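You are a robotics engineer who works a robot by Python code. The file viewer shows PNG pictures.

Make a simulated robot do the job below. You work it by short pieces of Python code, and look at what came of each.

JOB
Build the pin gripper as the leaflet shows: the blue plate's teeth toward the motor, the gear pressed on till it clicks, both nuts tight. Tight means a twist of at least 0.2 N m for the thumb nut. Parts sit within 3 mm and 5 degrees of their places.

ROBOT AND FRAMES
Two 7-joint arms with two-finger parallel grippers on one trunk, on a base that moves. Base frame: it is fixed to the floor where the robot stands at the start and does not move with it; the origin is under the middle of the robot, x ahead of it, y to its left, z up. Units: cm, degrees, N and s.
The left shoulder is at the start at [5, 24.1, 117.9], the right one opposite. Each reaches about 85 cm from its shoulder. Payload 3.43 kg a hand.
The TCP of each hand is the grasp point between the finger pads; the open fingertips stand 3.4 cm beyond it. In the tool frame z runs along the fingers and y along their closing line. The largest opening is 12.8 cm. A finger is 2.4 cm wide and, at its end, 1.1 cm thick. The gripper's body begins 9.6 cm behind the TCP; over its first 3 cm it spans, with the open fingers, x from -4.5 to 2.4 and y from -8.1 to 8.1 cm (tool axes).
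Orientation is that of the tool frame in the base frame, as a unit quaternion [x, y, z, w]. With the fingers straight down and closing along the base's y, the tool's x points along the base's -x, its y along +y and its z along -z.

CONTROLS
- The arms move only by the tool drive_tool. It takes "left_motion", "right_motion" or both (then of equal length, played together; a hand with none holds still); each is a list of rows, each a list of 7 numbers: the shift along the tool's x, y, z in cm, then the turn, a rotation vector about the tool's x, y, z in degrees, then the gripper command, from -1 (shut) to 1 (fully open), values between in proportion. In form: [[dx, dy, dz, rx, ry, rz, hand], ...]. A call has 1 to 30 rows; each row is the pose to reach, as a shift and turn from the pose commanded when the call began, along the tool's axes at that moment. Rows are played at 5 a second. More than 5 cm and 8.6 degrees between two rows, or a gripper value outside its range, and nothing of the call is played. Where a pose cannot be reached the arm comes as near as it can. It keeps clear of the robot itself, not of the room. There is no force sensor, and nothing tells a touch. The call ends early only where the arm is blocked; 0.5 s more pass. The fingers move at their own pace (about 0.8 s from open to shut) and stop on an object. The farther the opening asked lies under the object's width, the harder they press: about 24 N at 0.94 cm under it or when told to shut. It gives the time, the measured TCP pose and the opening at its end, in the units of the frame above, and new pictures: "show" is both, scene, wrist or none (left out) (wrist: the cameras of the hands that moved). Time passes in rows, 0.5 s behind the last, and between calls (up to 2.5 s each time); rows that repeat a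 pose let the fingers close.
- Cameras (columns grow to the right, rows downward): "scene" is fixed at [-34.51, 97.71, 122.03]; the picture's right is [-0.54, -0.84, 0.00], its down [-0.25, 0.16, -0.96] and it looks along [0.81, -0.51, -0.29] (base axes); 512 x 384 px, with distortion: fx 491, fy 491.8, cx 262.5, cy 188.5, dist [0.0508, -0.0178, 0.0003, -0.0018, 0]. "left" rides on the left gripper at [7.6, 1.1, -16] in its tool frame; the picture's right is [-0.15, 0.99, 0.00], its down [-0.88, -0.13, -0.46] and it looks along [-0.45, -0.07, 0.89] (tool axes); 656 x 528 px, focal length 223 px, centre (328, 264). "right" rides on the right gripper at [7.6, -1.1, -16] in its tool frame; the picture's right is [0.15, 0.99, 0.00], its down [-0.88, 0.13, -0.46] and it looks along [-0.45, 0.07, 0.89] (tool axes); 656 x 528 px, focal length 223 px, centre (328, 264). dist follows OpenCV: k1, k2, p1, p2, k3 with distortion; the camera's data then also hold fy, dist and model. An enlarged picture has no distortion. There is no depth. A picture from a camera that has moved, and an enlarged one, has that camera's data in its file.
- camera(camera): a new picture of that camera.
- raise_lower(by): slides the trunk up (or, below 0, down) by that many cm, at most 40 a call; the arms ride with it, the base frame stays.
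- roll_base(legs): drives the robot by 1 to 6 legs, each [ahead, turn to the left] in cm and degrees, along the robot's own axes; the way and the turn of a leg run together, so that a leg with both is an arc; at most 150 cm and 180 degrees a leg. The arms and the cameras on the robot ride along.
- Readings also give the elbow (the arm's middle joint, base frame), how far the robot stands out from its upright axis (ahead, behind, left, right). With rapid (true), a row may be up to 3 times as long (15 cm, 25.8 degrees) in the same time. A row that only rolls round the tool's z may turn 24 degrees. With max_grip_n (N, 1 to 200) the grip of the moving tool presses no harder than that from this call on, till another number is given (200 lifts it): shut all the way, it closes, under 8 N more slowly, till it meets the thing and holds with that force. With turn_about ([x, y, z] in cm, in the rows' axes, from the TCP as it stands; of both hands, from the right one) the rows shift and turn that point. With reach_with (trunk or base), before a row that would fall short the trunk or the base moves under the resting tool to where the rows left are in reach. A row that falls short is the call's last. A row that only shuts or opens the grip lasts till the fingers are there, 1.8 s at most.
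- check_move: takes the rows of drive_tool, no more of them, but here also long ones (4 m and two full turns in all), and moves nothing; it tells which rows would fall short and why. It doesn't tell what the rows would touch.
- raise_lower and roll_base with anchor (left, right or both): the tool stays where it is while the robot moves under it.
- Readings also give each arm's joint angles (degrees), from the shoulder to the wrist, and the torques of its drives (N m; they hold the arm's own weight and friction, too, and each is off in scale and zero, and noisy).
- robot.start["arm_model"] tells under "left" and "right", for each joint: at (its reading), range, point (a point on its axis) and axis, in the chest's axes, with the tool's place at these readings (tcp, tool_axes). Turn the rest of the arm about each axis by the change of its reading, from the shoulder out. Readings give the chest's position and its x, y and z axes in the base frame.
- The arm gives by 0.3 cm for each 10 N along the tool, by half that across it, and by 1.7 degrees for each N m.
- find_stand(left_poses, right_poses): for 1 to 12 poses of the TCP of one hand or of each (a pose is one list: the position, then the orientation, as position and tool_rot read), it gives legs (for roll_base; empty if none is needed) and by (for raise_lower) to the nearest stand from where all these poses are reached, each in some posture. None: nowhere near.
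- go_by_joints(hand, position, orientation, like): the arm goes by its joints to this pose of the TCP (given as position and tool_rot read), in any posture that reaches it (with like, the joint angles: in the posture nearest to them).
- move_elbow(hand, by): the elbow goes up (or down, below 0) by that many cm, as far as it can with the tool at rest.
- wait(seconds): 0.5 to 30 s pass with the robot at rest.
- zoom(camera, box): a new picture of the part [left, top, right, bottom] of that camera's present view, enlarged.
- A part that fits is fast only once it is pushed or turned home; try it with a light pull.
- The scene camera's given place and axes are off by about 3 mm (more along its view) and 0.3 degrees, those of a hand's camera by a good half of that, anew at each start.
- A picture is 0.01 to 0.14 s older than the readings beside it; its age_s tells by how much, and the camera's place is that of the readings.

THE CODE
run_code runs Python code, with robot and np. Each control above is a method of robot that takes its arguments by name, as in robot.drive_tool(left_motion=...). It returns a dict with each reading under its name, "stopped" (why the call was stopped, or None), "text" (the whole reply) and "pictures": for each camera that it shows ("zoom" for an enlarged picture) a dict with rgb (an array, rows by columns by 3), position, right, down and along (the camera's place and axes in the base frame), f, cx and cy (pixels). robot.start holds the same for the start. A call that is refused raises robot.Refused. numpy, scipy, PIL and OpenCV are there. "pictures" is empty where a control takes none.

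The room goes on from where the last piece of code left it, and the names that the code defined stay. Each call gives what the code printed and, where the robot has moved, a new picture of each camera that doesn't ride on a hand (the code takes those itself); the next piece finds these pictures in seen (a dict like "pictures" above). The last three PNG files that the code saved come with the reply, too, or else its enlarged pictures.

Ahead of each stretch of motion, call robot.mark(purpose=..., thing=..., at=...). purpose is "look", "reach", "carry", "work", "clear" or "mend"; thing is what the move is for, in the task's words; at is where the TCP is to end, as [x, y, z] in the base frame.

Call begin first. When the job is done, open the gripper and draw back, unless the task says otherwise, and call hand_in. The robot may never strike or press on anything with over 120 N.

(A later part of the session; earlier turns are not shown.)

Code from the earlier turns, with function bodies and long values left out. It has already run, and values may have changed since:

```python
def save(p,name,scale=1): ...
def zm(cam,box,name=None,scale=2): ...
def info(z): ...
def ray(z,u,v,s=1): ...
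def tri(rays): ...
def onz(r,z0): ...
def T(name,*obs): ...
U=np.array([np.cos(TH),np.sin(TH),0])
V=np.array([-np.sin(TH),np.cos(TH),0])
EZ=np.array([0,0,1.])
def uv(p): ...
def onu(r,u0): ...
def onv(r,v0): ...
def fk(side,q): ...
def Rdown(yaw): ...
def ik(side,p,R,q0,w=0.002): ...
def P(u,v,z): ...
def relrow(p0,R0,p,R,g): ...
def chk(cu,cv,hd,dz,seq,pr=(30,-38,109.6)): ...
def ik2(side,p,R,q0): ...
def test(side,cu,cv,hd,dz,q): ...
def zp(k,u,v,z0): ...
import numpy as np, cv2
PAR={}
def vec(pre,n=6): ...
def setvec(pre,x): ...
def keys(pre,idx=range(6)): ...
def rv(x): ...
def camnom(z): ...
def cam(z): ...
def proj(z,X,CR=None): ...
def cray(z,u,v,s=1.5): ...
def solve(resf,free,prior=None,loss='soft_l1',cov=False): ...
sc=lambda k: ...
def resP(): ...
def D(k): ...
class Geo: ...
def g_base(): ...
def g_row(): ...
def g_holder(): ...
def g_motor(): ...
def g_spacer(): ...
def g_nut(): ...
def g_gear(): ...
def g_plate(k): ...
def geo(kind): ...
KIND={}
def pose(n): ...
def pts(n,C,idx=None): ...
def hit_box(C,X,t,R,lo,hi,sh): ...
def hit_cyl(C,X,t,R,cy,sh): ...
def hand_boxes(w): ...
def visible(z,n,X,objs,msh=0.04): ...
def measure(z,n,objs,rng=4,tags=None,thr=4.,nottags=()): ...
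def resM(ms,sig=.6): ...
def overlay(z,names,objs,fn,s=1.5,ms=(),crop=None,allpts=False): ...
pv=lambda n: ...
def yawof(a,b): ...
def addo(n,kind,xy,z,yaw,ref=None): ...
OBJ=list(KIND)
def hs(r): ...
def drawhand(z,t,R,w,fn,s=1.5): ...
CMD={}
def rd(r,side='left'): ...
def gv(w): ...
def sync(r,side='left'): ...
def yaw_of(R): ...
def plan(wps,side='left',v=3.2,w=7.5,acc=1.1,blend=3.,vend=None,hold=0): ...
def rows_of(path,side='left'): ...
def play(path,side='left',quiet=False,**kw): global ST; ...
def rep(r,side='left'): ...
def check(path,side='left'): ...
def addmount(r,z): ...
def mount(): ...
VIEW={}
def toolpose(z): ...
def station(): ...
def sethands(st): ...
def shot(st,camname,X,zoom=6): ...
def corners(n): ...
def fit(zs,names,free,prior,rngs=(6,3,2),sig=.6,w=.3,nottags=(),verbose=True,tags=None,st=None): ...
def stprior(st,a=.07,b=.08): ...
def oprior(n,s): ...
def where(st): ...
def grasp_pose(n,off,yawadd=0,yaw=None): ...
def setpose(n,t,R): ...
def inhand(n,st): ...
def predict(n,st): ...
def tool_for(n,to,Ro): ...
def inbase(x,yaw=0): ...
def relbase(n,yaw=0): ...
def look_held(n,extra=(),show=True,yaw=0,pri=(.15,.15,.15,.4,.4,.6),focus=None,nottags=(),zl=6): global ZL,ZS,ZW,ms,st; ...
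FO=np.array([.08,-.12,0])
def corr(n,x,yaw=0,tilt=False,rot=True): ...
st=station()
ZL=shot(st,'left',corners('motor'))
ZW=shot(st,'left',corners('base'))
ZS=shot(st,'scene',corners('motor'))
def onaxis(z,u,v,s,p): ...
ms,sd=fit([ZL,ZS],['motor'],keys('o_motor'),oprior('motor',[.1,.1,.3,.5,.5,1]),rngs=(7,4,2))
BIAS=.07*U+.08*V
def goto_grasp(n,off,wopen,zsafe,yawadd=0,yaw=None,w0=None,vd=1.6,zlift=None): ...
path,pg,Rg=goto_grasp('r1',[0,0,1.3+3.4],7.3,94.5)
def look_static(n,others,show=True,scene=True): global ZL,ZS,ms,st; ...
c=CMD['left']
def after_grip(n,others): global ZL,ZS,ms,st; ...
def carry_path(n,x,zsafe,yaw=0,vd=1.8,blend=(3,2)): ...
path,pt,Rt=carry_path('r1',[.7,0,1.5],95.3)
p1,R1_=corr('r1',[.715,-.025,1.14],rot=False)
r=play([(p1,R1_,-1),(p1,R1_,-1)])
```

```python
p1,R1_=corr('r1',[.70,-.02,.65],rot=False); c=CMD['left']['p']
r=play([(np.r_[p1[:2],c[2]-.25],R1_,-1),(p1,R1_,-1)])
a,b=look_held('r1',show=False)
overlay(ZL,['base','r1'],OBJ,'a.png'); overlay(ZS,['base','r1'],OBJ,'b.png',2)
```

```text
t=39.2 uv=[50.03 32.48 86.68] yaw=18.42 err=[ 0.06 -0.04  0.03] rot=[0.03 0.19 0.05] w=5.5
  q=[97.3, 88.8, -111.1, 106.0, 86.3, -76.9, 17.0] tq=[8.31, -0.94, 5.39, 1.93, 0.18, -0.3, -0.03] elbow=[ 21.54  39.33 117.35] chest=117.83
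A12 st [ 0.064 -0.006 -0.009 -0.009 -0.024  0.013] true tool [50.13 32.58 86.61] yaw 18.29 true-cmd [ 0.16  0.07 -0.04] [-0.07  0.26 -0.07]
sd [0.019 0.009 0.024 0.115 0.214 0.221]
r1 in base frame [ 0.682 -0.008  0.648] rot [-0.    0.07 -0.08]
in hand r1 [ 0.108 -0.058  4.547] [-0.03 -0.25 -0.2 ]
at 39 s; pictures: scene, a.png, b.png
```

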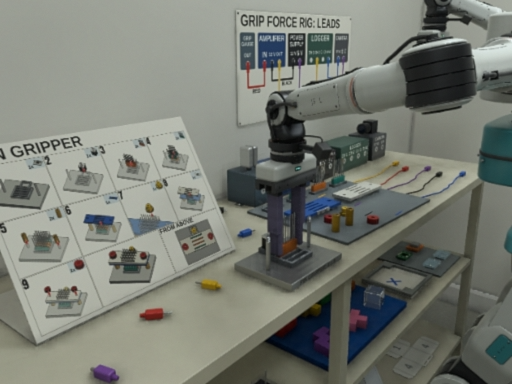

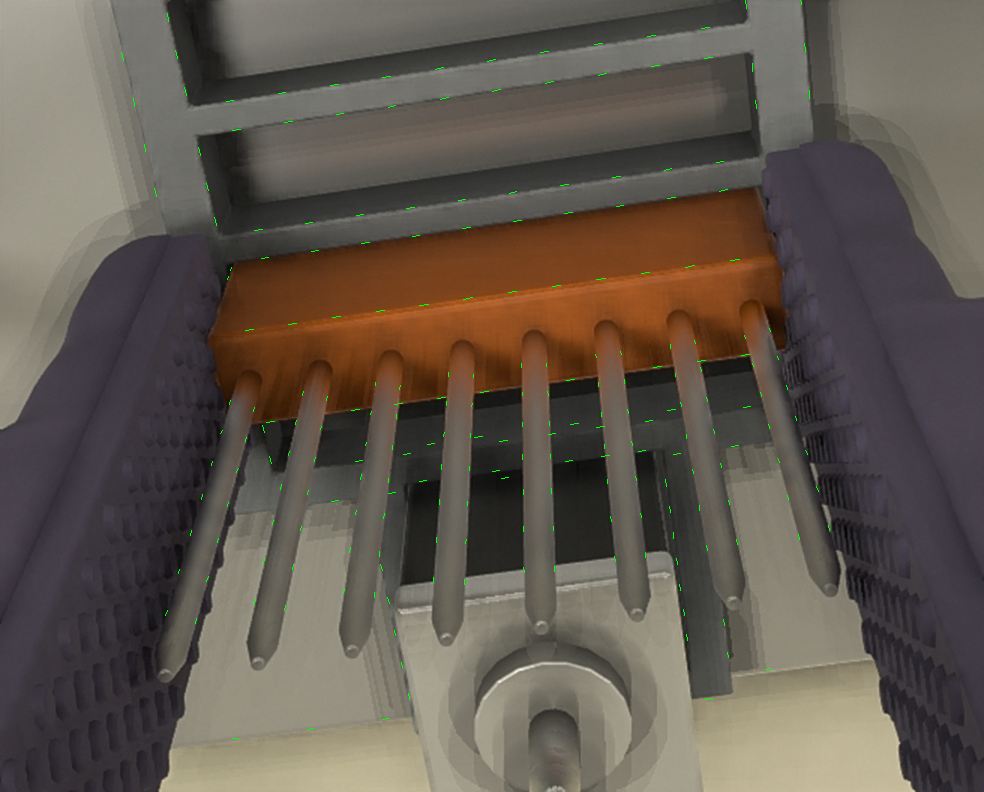

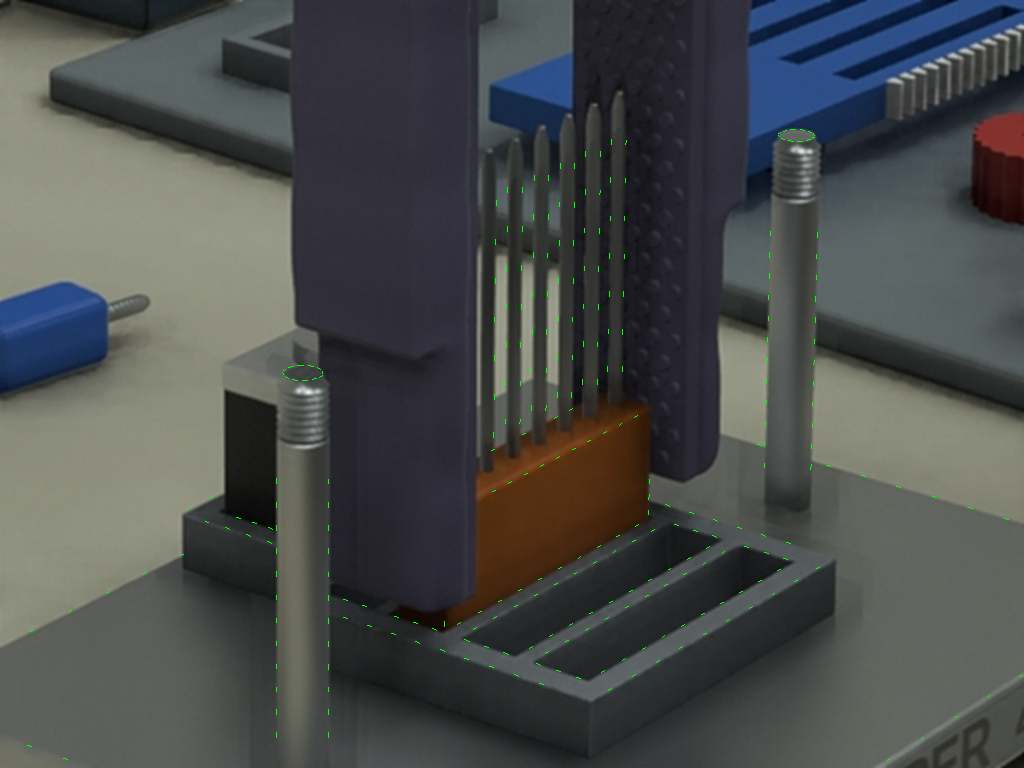

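```python
def seat(dz,wopen,dx=0,dy=0):
    c=CMD['left']; p=c['p']+dx*U+dy*V; R_=c['R']
    return play([(p-[0,0,dz*.6],R_,-1),(p-[0,0,dz],R_,-1),(p-[0,0,dz],R_,-1),(p-[0,0,dz],R_,gv(wopen))])
def look_placed(n,x,yaw=0,show=True,extra=(),pri=(.1,.1,.2,1,1,1)):
    global st,ZL,ZS,ZW,ms
    st=station(); setpose(n,*inbase(x,yaw))
    ZL=shot(st,'left',corners(n)); ZW=shot(st,'left',corners('base')); ZS=shot(st,'scene',corners(n))
    ms,sd=fit([ZL,ZW],['base']+list(extra),keys('st_'+st),stprior(st),st=st,nottags=('posttop','plate'),verbose=False); where(st)
    ms,sd=fit([ZL,ZS],[n],keys('o_'+n),oprior(n,pri),rngs=(6,3,2)); relbase(n,yaw)
    if show: overlay(ZL,['base',n],OBJ,'a.png'); overlay(ZS,['base',n],OBJ,'b.png',2)
r=seat(.62,6.9,dx=.015)
look_placed('r1',[.7,0,.08])
```

```text
t=40.4 uv=[50.09 32.61 85.98] yaw=18.42 err=[ 0.1   0.09 -0.05] rot=[0.03 0.19 0.05] w=6.9
  q=[96.4, 88.5, -111.6, 105.7, 86.1, -75.5, 17.1] tq=[9.43, -1.91, 6.32, 1.59, 0.08, 0.12, -0.01] elbow=[ 21.65  39.22 117.41] chest=117.82
A13 st [ 0.082  0.09  -0.13   0.036 -0.001  0.009] true tool [50.09 32.55 85.93] yaw 18.47 true-cmd [ 0.1   0.04 -0.1 ] [-0.    0.14  0.1 ]
   left  r1     n=140 med=0.31 in=0.96
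   scene r1     n=111 med=0.25 in=0.97
r1 in base frame [ 0.678 -0.048  0.059] rot [-0.02 -0.24 -0.01]
at 40 s; pictures: scene, a.png, b.png
```

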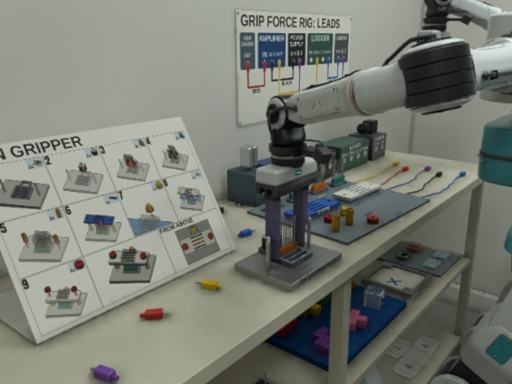

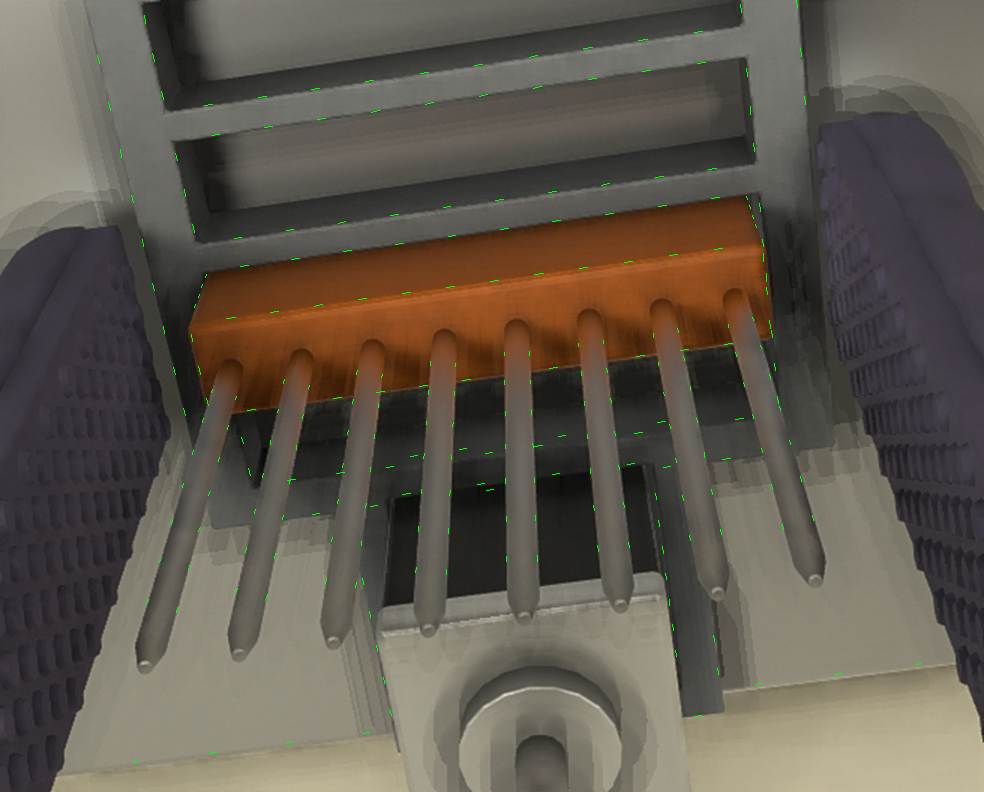

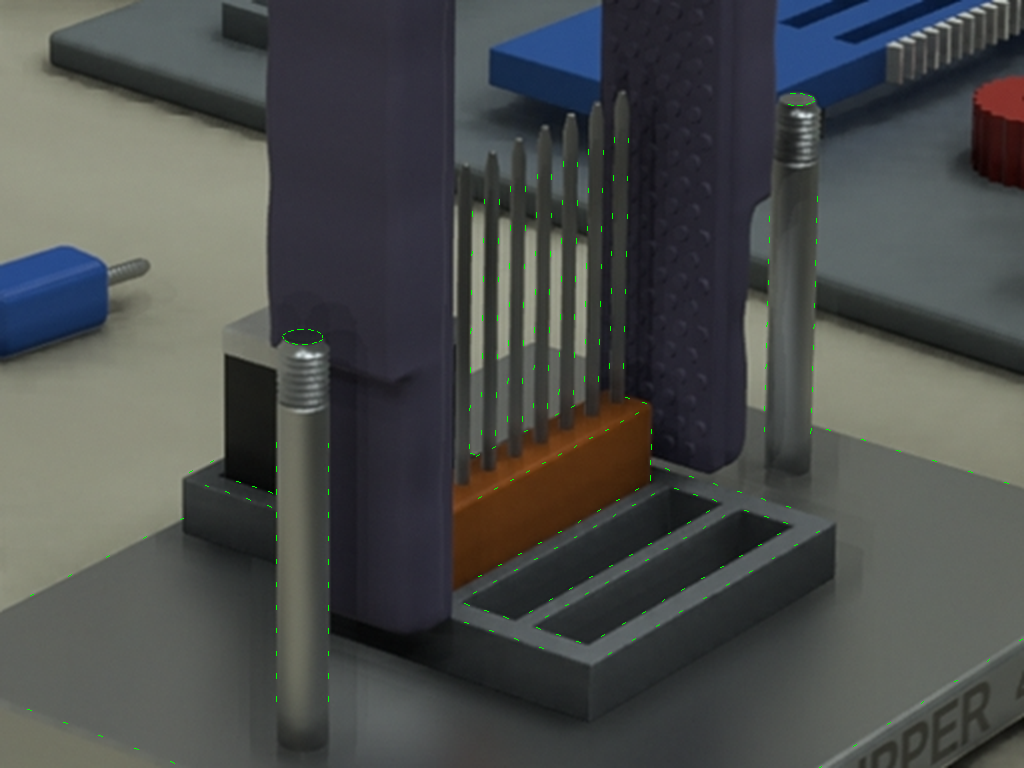

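```python
BIAS=.12*U+.08*V-.06*EZ
path,pg,Rg=goto_grasp('r3',[-.55,0,1.3+3.4],7.2,95.)
check(path)
robot.mark(purpose='reach',thing='second orange pin row',at=[float(a) for a in pg])
r=play(path)
look_static('r3',['h3','white'])
```

```text
24 rows; every row is in reach
t=45.5 uv=[68.84 -9.06 85.4 ] yaw=15.06 err=[-0.15  0.03 -0.01] rot=[ 0.13 -0.1   0.05] w=7.16
  q=[89.2, 11.7, -106.6, 66.3, 96.1, -74.3, 49.8] tq=[23.73, -0.09, 5.55, 1.14, 0.06, 0.16, 0.03] elbow=[ 49.76  12.95 116.61] chest=117.88
   left  r3     n=138 med=0.28 in=0.96
   left  h3     n= 28 med=0.34 in=1.00
   left  h3     n=  7 med=0.05 in=1.00
   left  white  n=199 med=0.24 in=0.93
A14 st [ 0.12   0.022 -0.053 -0.005 -0.016 -0.008] true tool [68.95 -9.16 85.23] yaw 14.98 true-cmd [-0.03 -0.07 -0.18] [ 0.04 -0.09 -0.03]
part in finger frame [-0.687  0.162  4.58 ] yaw diff -0.03
at 46 s; pictures: scene, a.png, b.png
```

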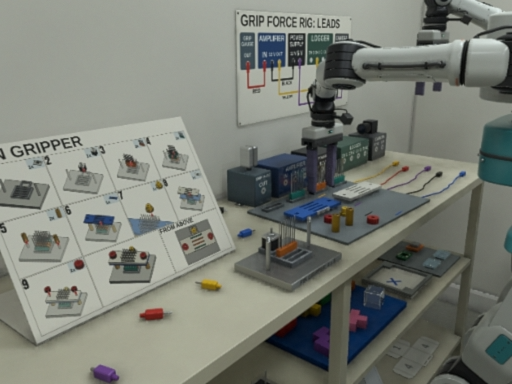

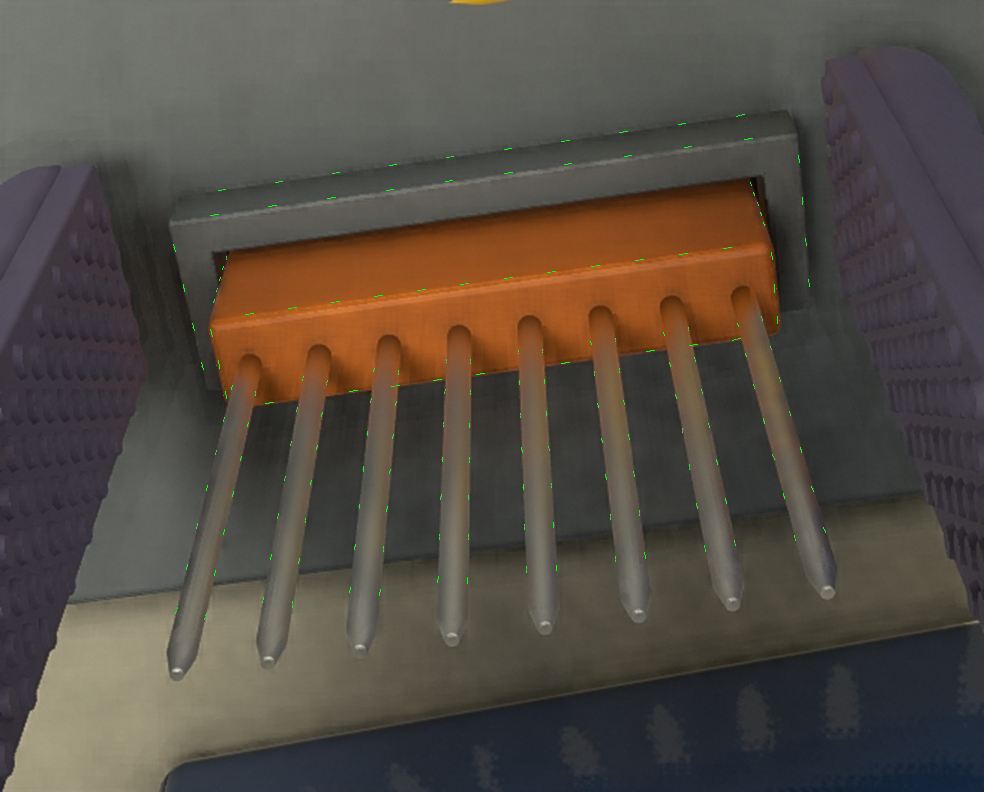

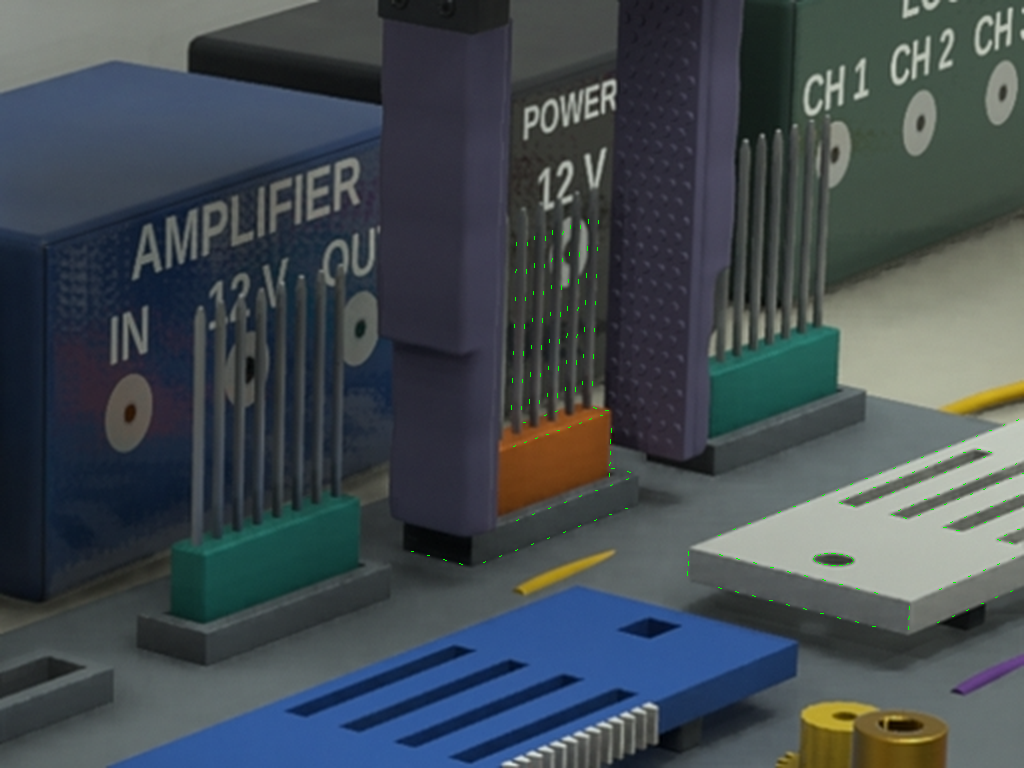

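```python
FO=np.array([.08,-.09,0])
def close_at(n,want):
    t,R=toolpose(VIEW[st][0]); d=R@(R.T@(pose(n)[0]-t)-FO-np.array(want)); c=CMD['left']; print('shift',uv(d))
    return play([(c['p']+d,c['R'],c['g']),(c['p']+d,c['R'],-1.)])
r=close_at('r3',[-.58,0,4.66])
after_grip('r3',['h3','white'])
assert 5.2<r['left_gripper_width']<5.7
BIAS=.15*U+.06*V-.08*EZ
path,pt,Rt=carry_path('r3',[-.7,0,1.4],96.); check(path)
for p,R,g in path: print(uv(p),end=' ')
```

```text
shift [0.12 0.13 0.08]
t=47.0 uv=[69.02 -9.09 85.61] yaw=15.06 err=[-0.09 -0.13  0.12] rot=[ 0.13 -0.1   0.05] w=5.51
  q=[89.2, 11.8, -106.5, 66.0, 96.1, -74.4, 49.4] tq=[24.38, -0.4, 5.63, 1.04, 0.13, 0.05, 0.0] elbow=[ 49.76  12.95 116.61] chest=117.88
A15 st [ 0.057  0.046  0.016 -0.004 -0.017  0.023] true tool [69.11 -9.01 85.31] yaw 15.01 true-cmd [ 0.01 -0.05 -0.18] [ 0.06 -0.07  0.  ]
   left  r3     n=121 med=0.26 in=0.97
   scene r3     n= 59 med=0.32 in=0.92
[69.59 -9.11 80.65] [68.863 13.562 80.653  0.038  0.002 15.156]
in hand r3 [-0.48 -0.07  4.66] [-0.    0.09 -0.14]
26 rows; every row is in reach
[69.1  -8.96 85.88] [69.1  -8.96 87.03] [69.1  -8.96 88.95] [69.1  -8.96 91.46] [69.06 -8.87 94.  ] [68.29 -7.37 95.84] [66.81 -4.47 96.  ] [65.06 -1.01 96.  ] [63.28  2.48 96.  ] [61.5   5.98 96.  ] [59.72  9.47 96.  ] [57.95 12.96 96.  ] [56.17 16.46 96.  ] [54.39 19.95 96.  ] [52.61 23.45 96.  ] [50.88 26.84 96.  ] [49.46 29.64 96.  ] [48.4  31.72 95.8 ] [47.99 32.53 94.35] [47.98 32.54 92.59] [47.98 32.54 90.82] [47.98 32.54 89.09] [47.98 32.54 87.94] [47.98 32.54 87.56] [47.98 32.54 87.56] [47.98 32.54 87.56]
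at 47 s; pictures: scene, 163_zoom.png, 164_zoom.png, 165_zoom.png
```

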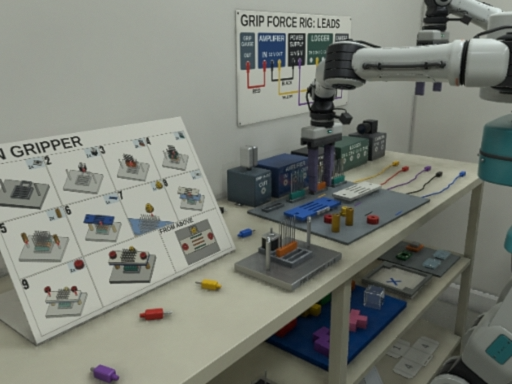

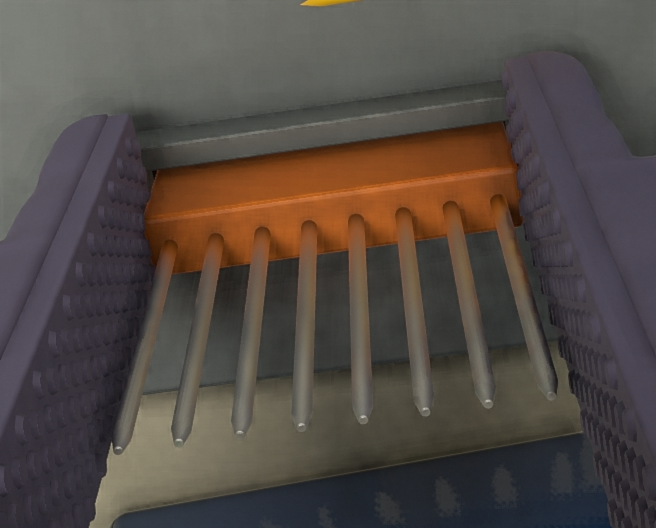

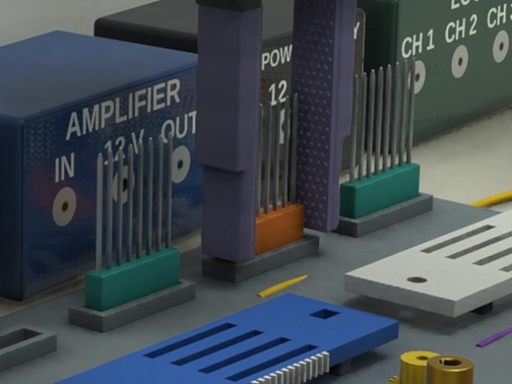

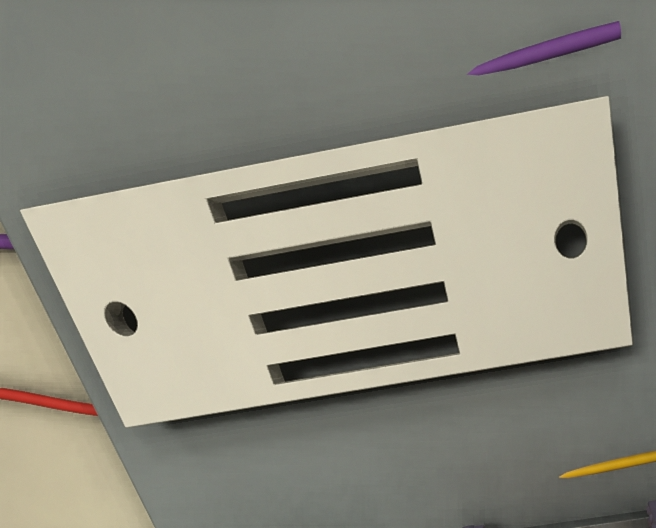

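```python
robot.mark(purpose='carry',thing='second orange pin row',at=[float(a) for a in pt-[0,0,1.35]])
r=play(path)
a,b=look_held('r3')
```

```text
t=52.3 uv=[47.93 32.53 87.41] yaw=18.53 err=[-0.05 -0.01 -0.15] rot=[0.09 0.1  0.11] w=5.51
  q=[98.7, 93.1, -111.2, 110.3, 85.0, -78.6, 17.3] tq=[9.18, -1.42, 6.5, 1.9, 0.1, -0.06, -0.02] elbow=[ 19.1   39.34 117.25] chest=117.98
   left  base   n= 68 med=0.64 in=0.76
   left  base   n= 74 med=0.40 in=0.93
A16 st [ 0.018  0.042 -0.123  0.014  0.039  0.009] true tool [48.04 32.59 87.43] yaw 18.53 true-cmd [ 0.06  0.05 -0.12] [0.24 0.28 0.1 ]
   left  r3     n=136 med=0.30 in=0.97
   scene r3     n= 80 med=0.35 in=0.90
sd [0.014 0.01  0.021 0.114 0.168 0.216]
r3 in base frame [-0.765  0.007  1.324] rot [ 0.26 -0.1   0.03]
in hand r3 [-0.523 -0.076  4.691] [ 0.05 -0.2  -0.07]
at 52 s; pictures: scene, a.png, b.png
```

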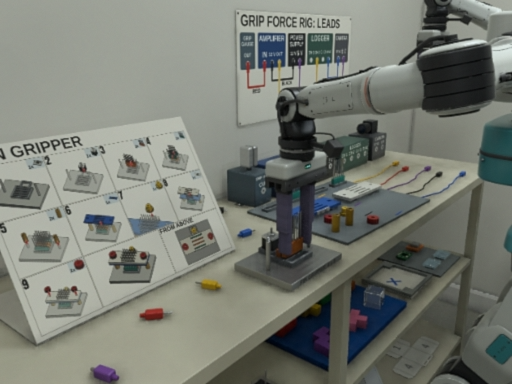

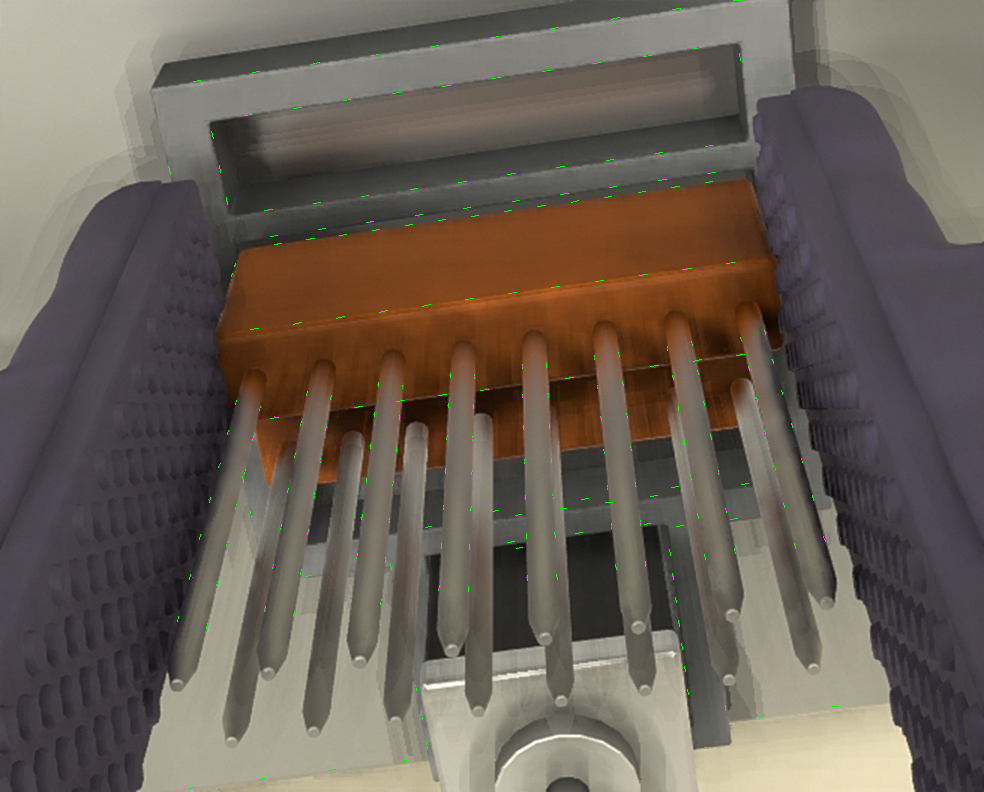

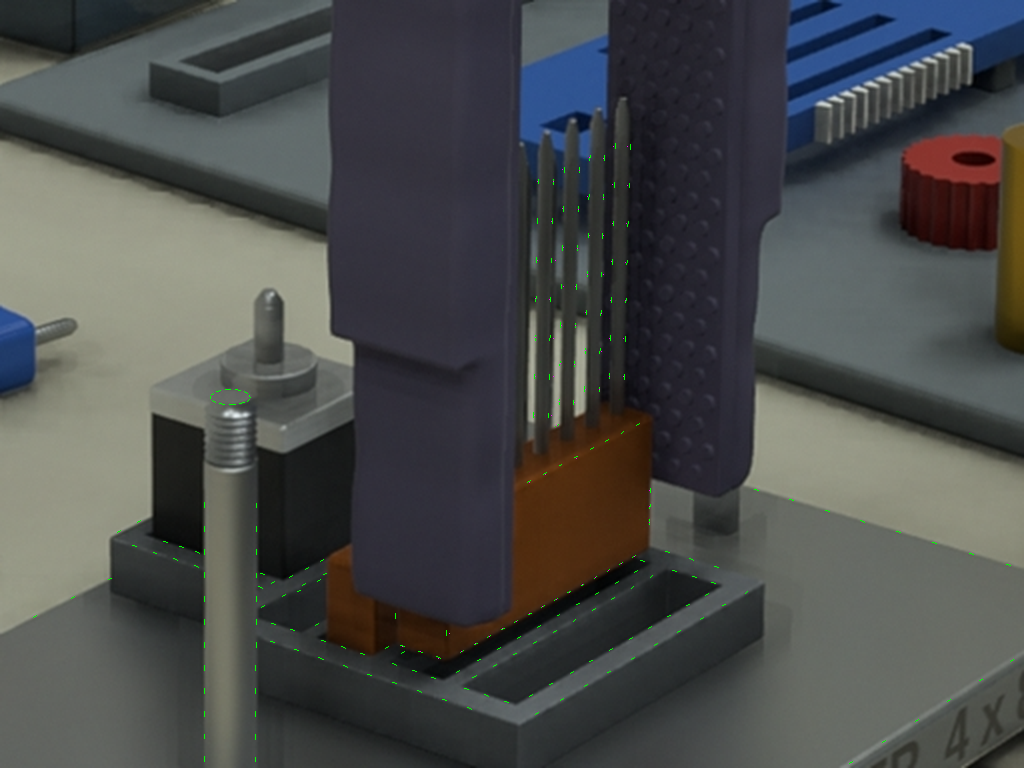

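```python
def row_in(n,x0,a):
    for i in range(3):
        if abs(a[0]-x0)<.035 and abs(a[1])<.045: break
        p1,R1_=corr(n,[x0,-.01,1.15 if i==0 else min(a[2],1.12)],rot=False)
        play([(p1,R1_,-1),(p1,R1_,-1)],quiet=True); a,b=look_held(n,show=False)
    else:
        if not(abs(a[0]-x0)<.04 and abs(a[1])<.05): print('not centred'); return None
    p1,R1_=corr(n,[x0+.005,-.015,.65],rot=False); c=CMD['left']['p']
    play([(np.r_[p1[:2],c[2]-.25],R1_,-1),(p1,R1_,-1)])
    a,b=look_held(n,show=False)
    overlay(ZL,['base',n],OBJ,'a.png'); overlay(ZS,['base',n],OBJ,'b.png',2)
    return a
a=row_in('r3',-.7,a)
```

```text
A17 st [ 0.07   0.025 -0.045  0.012 -0.011 -0.006] true tool [48.17 32.57 87.36] yaw 18.54 true-cmd [ 0.12  0.04 -0.02] [0.2  0.25 0.12]
sd [0.013 0.01  0.021 0.113 0.164 0.211]
r3 in base frame [-0.641 -0.008  1.266] rot [ 0.22 -0.14  0.08]
in hand r3 [-0.519 -0.068  4.679] [ 0.04 -0.22 -0.1 ]
A18 st [-0.006 -0.052 -0.06  -0.026  0.026 -0.014] true tool [48.08 32.58 87.15] yaw 18.53 true-cmd [ 0.09  0.05 -0.08] [0.16 0.25 0.1 ]
sd [0.014 0.009 0.022 0.114 0.167 0.215]
r3 in base frame [-0.741  0.001  1.101] rot [ 0.19 -0.14  0.1 ]
in hand r3 [-0.51  -0.062  4.634] [ 0.04 -0.24 -0.14]
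A19 st [-0.013 -0.051 -0.064 -0.024  0.031 -0.017] true tool [48.06 32.57 87.15] yaw 18.53 true-cmd [ 0.03  0.06 -0.08] [0.15 0.27 0.11]
sd [0.014 0.009 0.021 0.114 0.166 0.207]
r3 in base frame [-0.745 -0.001  1.102] rot [ 0.18 -0.14  0.08]
in hand r3 [-0.519 -0.058  4.631] [ 0.04 -0.25 -0.11]
not centred
at 54 s; pictures: scene, 186_zoom.png, 187_zoom.png, 188_zoom.png
```

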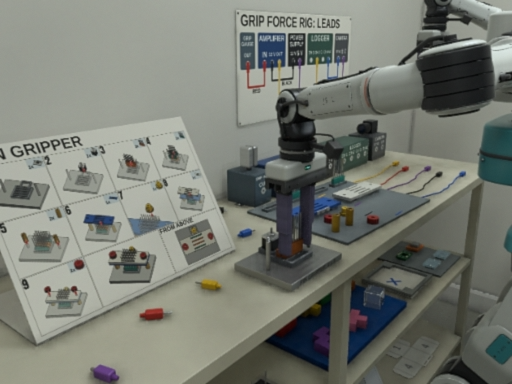

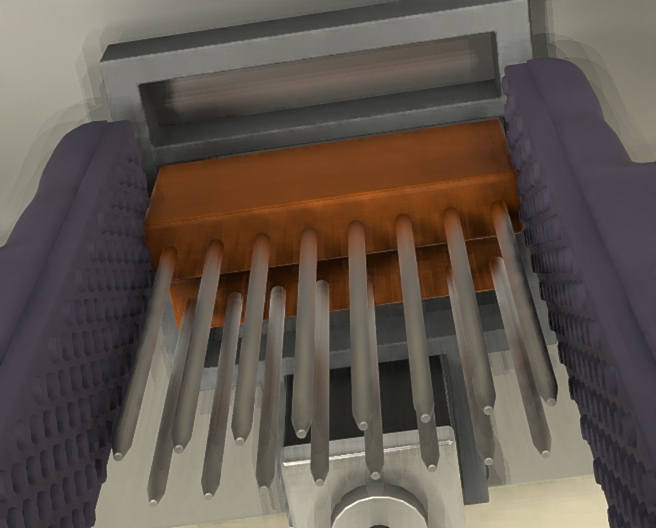

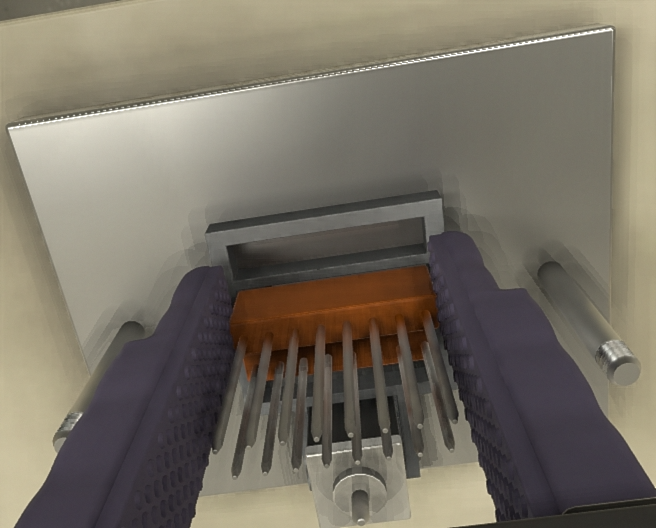

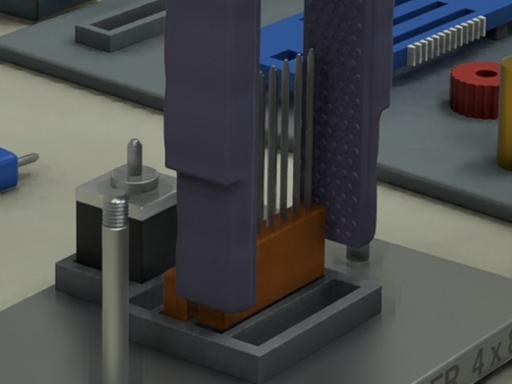

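```python
c=CMD['left']; p=c['p']+.01*U; R_=c['R']
r=play([(p-[0,0,.25],R_,-1),(p-[0,0,.48],R_,-1)])
a,b=look_held('r3',show=False)
overlay(ZL,['base','r3'],OBJ,'a.png'); overlay(ZS,['base','r3'],OBJ,'b.png',2)
```

```text
t=54.6 uv=[48.05 32.57 86.6 ] yaw=18.53 err=[ 0.01  0.05 -0.16] rot=[-0.04  0.2   0.1 ] w=5.51
  q=[97.8, 92.5, -111.8, 109.8, 84.7, -77.1, 17.4] tq=[8.13, -2.1, 6.12, 1.5, 0.08, 0.25, -0.09] elbow=[ 19.66  39.19 117.27] chest=117.98
A20 st [ 0.123  0.009 -0.036  0.002 -0.034 -0.01 ] true tool [48.16 32.54 86.65] yaw 18.56 true-cmd [ 0.12  0.02 -0.11] [0.15 0.19 0.14]
sd [0.023 0.01  0.034 0.124 0.245 0.248]
r3 in base frame [-0.652 -0.033  0.59 ] rot [ 0.21 -0.04  0.19]
in hand r3 [-0.506 -0.054  4.638] [-0.01 -0.09 -0.19]
at 55 s; pictures: scene, a.png, b.png
```

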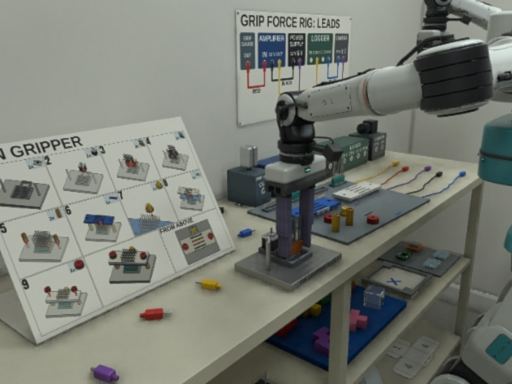

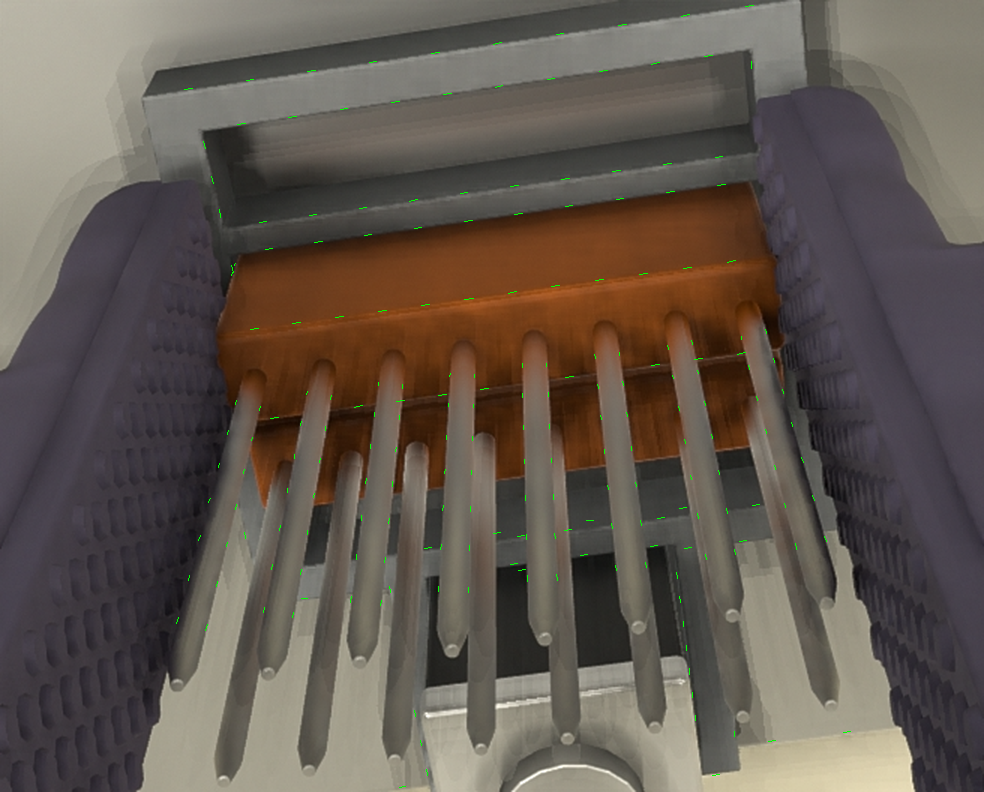

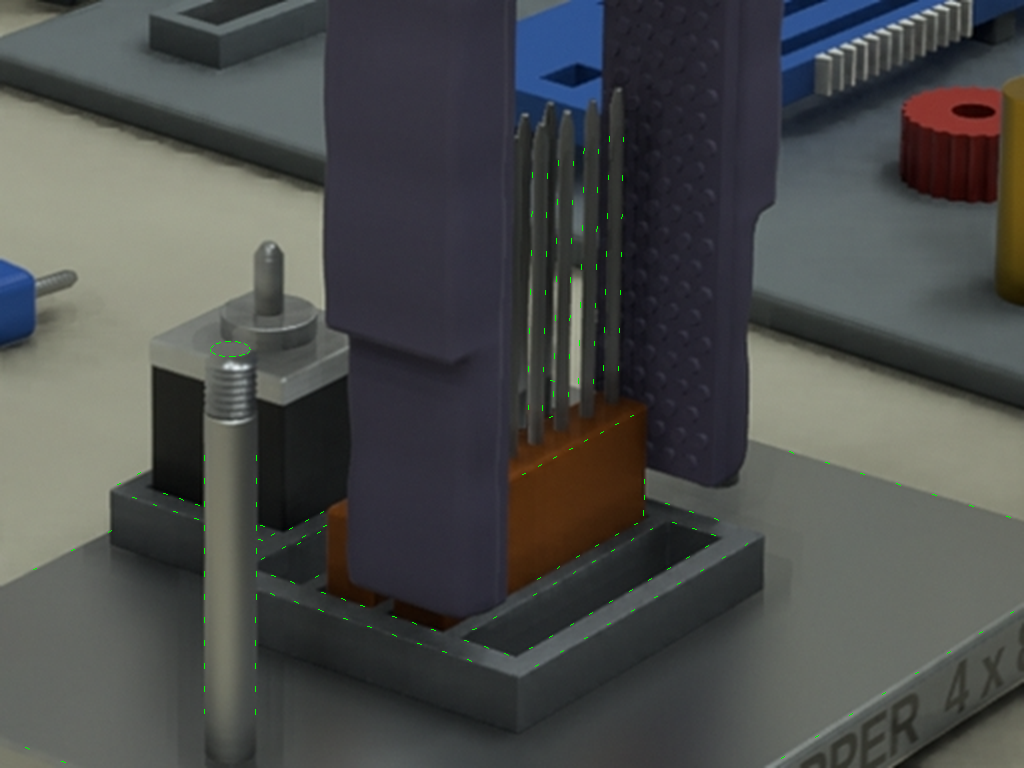

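```python
r=seat(.56,6.9,dx=-.035,dy=.02)
look_placed('r3',[-.7,0,.06])
```

```text
t=56.0 uv=[48.03 32.56 86.04] yaw=18.53 err=[ 0.03  0.03 -0.16] rot=[-0.04  0.2   0.1 ] w=6.91
  q=[97.1, 92.2, -112.3, 109.4, 84.5, -75.9, 17.4] tq=[8.05, -2.05, 6.1, 1.85, 0.04, 0.03, 0.04] elbow=[ 19.82  39.29 117.45] chest=117.97
A21 st [ 0.122  0.103 -0.075  0.042 -0.017  0.013] true tool [48.14 32.55 85.99] yaw 18.55 true-cmd [ 0.14  0.02 -0.21] [0.08 0.17 0.13]
   left  r3     n=132 med=0.28 in=0.95
   scene r3     n= 82 med=0.30 in=0.91
r3 in base frame [-0.67  -0.037  0.07 ] rot [ 0.04 -0.07  0.17]
at 56 s; pictures: scene, a.png, b.png
```

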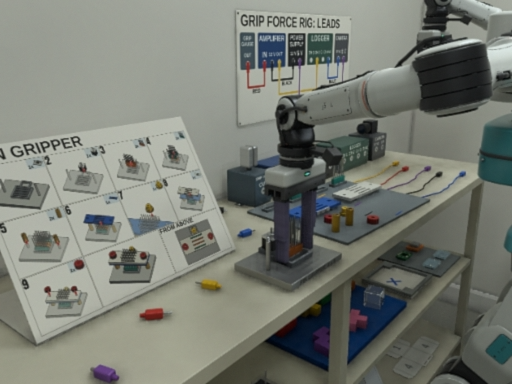

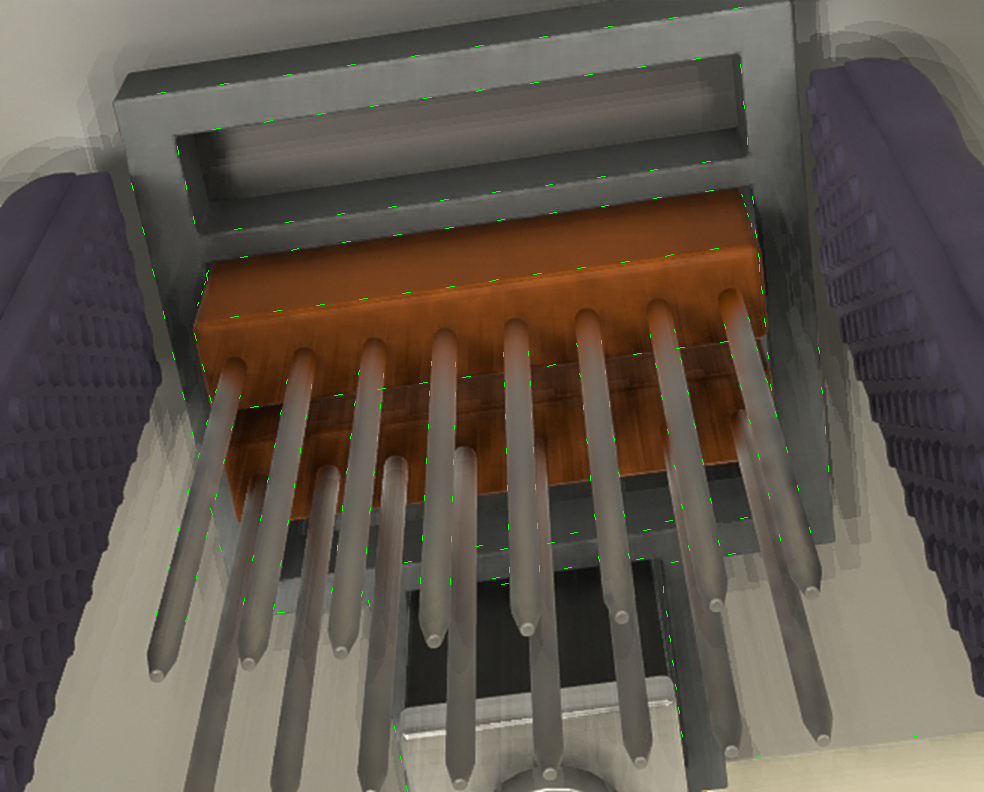

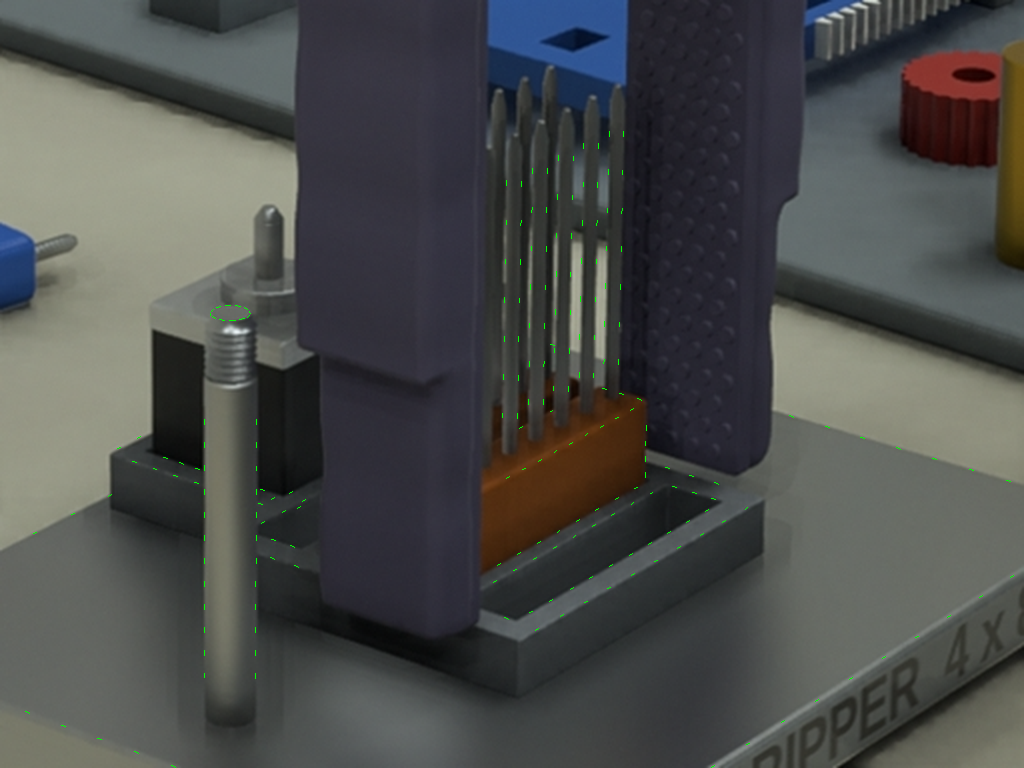

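```python
BIAS=.04*U+.04*V-.12*EZ
path,pg,Rg=goto_grasp('r2',[.58,0,1.28+3.4],7.2,95.)
check(path)
robot.mark(purpose='reach',thing='first green pin row',at=[float(a) for a in pg])
r=play(path)
look_static('r2',['h2','blue'])
```

```text
23 rows; every row is in reach
t=60.7 uv=[70.75  0.48 85.41] yaw=14.82 err=[-0.04  0.05 -0.04] rot=[ 0.08  0.24 -0.07] w=7.22
  q=[90.6, 22.6, -109.1, 67.3, 98.1, -73.2, 39.3] tq=[24.36, -0.27, 5.78, 0.72, 0.02, 0.15, 0.05] elbow=[ 48.39  18.66 117.37] chest=117.82
   left  r2     n=125 med=0.28 in=0.94
   left  h2     n= 28 med=0.26 in=0.89
   left  blue   n=212 med=0.33 in=1.00
A22 st [ 0.123 -0.002  0.044  0.052 -0.011 -0.081] true tool [70.9   0.49 85.37] yaw 14.91 true-cmd [ 0.11  0.06 -0.09] [-0.04  0.24  0.02]
part in finger frame [ 0.631 -0.022  4.715] yaw diff 0.02
at 61 s; pictures: scene, a.png, b.png
```

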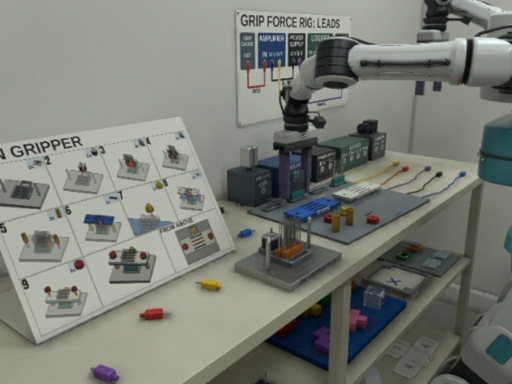

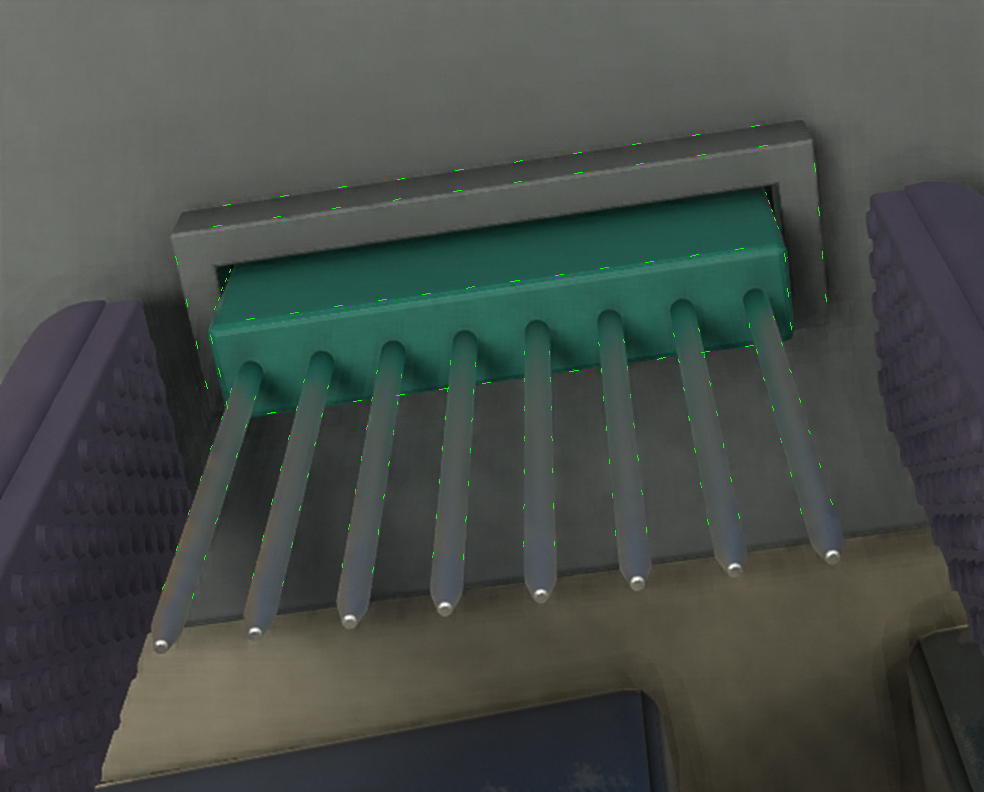

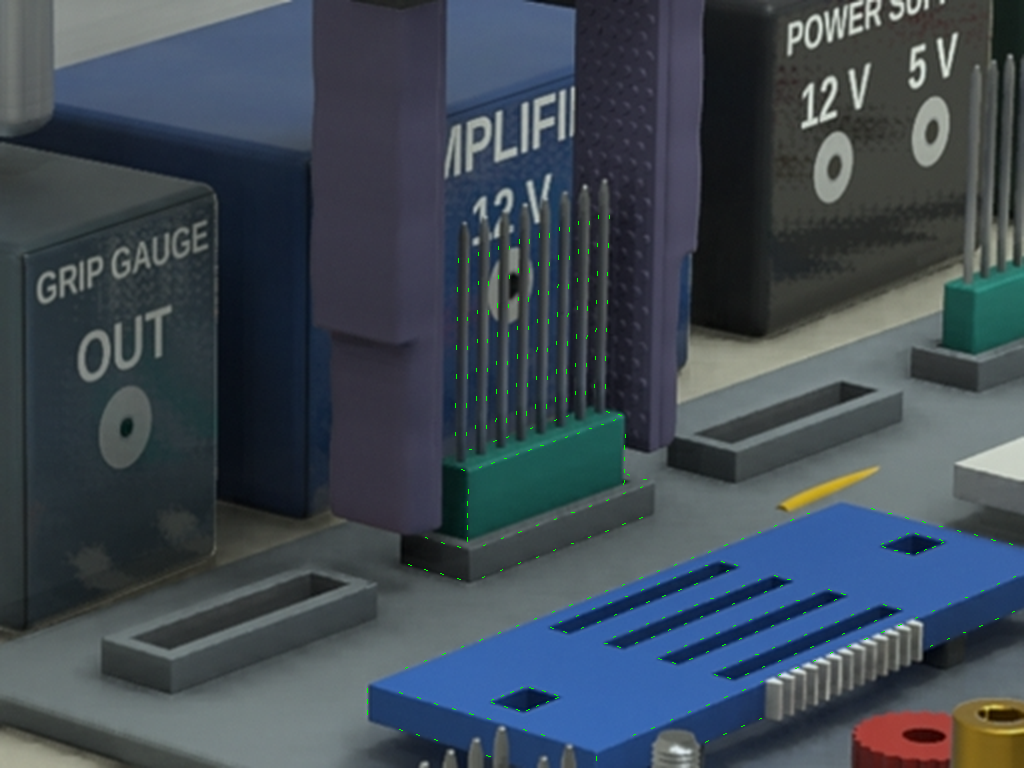

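```python
c=CMD['left']; r=play([(c['p'],c['R'],-1.)])
after_grip('r2',['h2','blue'])
assert 5.2<r['left_gripper_width']<5.7
BIAS=.12*U+.04*V-.11*EZ
path,pt,Rt=carry_path('r2',[2.1,0,1.7],96.,vd=1.6); check(path)
robot.mark(purpose='carry',thing='first green pin row',at=[float(a) for a in pt-[0,0,1.65]])
r=play(path)
a,b=look_held('r2')
```

```text
t=61.9 uv=[70.74  0.5  85.42] yaw=14.82 err=[-0.06  0.07 -0.03] rot=[ 0.08  0.24 -0.07] w=5.51
  q=[90.6, 22.7, -109.0, 67.5, 98.0, -73.2, 39.3] tq=[23.92, -0.3, 5.7, 0.53, 0.09, 0.02, -0.03] elbow=[ 48.42  18.76 117.32] chest=117.82
A23 st [ 0.135 -0.015 -0.042  0.01  -0.027 -0.051] true tool [70.9   0.5  85.29] yaw 14.90 true-cmd [ 0.1   0.07 -0.16] [-0.08  0.18  0.01]
   left  r2     n=119 med=0.25 in=1.00
   scene r2     n= 98 med=0.22 in=0.93
[70.15  0.5  80.65] [66.324 22.844 80.653 -0.067 -0.072 15.101]
in hand r2 [ 0.732 -0.051  4.642] [ 0.04 -0.27 -0.2 ]
24 rows; every row is in reach
t=66.8 uv=[52.02 32.62 87.66] yaw=18.30 err=[-0.03  0.09 -0.21] rot=[ 0.03 -0.15 -0.06] w=5.51
  q=[97.7, 85.4, -110.4, 102.4, 87.9, -77.5, 16.3] tq=[10.96, -1.64, 6.46, 1.69, 0.1, 0.04, -0.02] elbow=[ 23.44  39.02 117.98] chest=118.14
   left  base   n= 22 med=1.21 in=0.32
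   left  base   n=119 med=0.38 in=0.93
A24 st [ 0.117  0.031 -0.166  0.013 -0.018  0.013] true tool [52.11 32.57 87.82] yaw 18.24 true-cmd [ 0.05  0.03 -0.05] [ 0.03 -0.11 -0.13]
   left  r2     n=116 med=0.22 in=0.96
   scene r2     n= 67 med=0.31 in=0.91
sd [0.021 0.01  0.042 0.122 0.205 0.221]
r2 in base frame [ 2.074 -0.016  1.725] rot [-0.07 -0.33 -0.24]
in hand r2 [ 0.699 -0.06   4.676] [ 0.11 -0.49 -0.09]
at 67 s; pictures: scene, a.png, b.png
```

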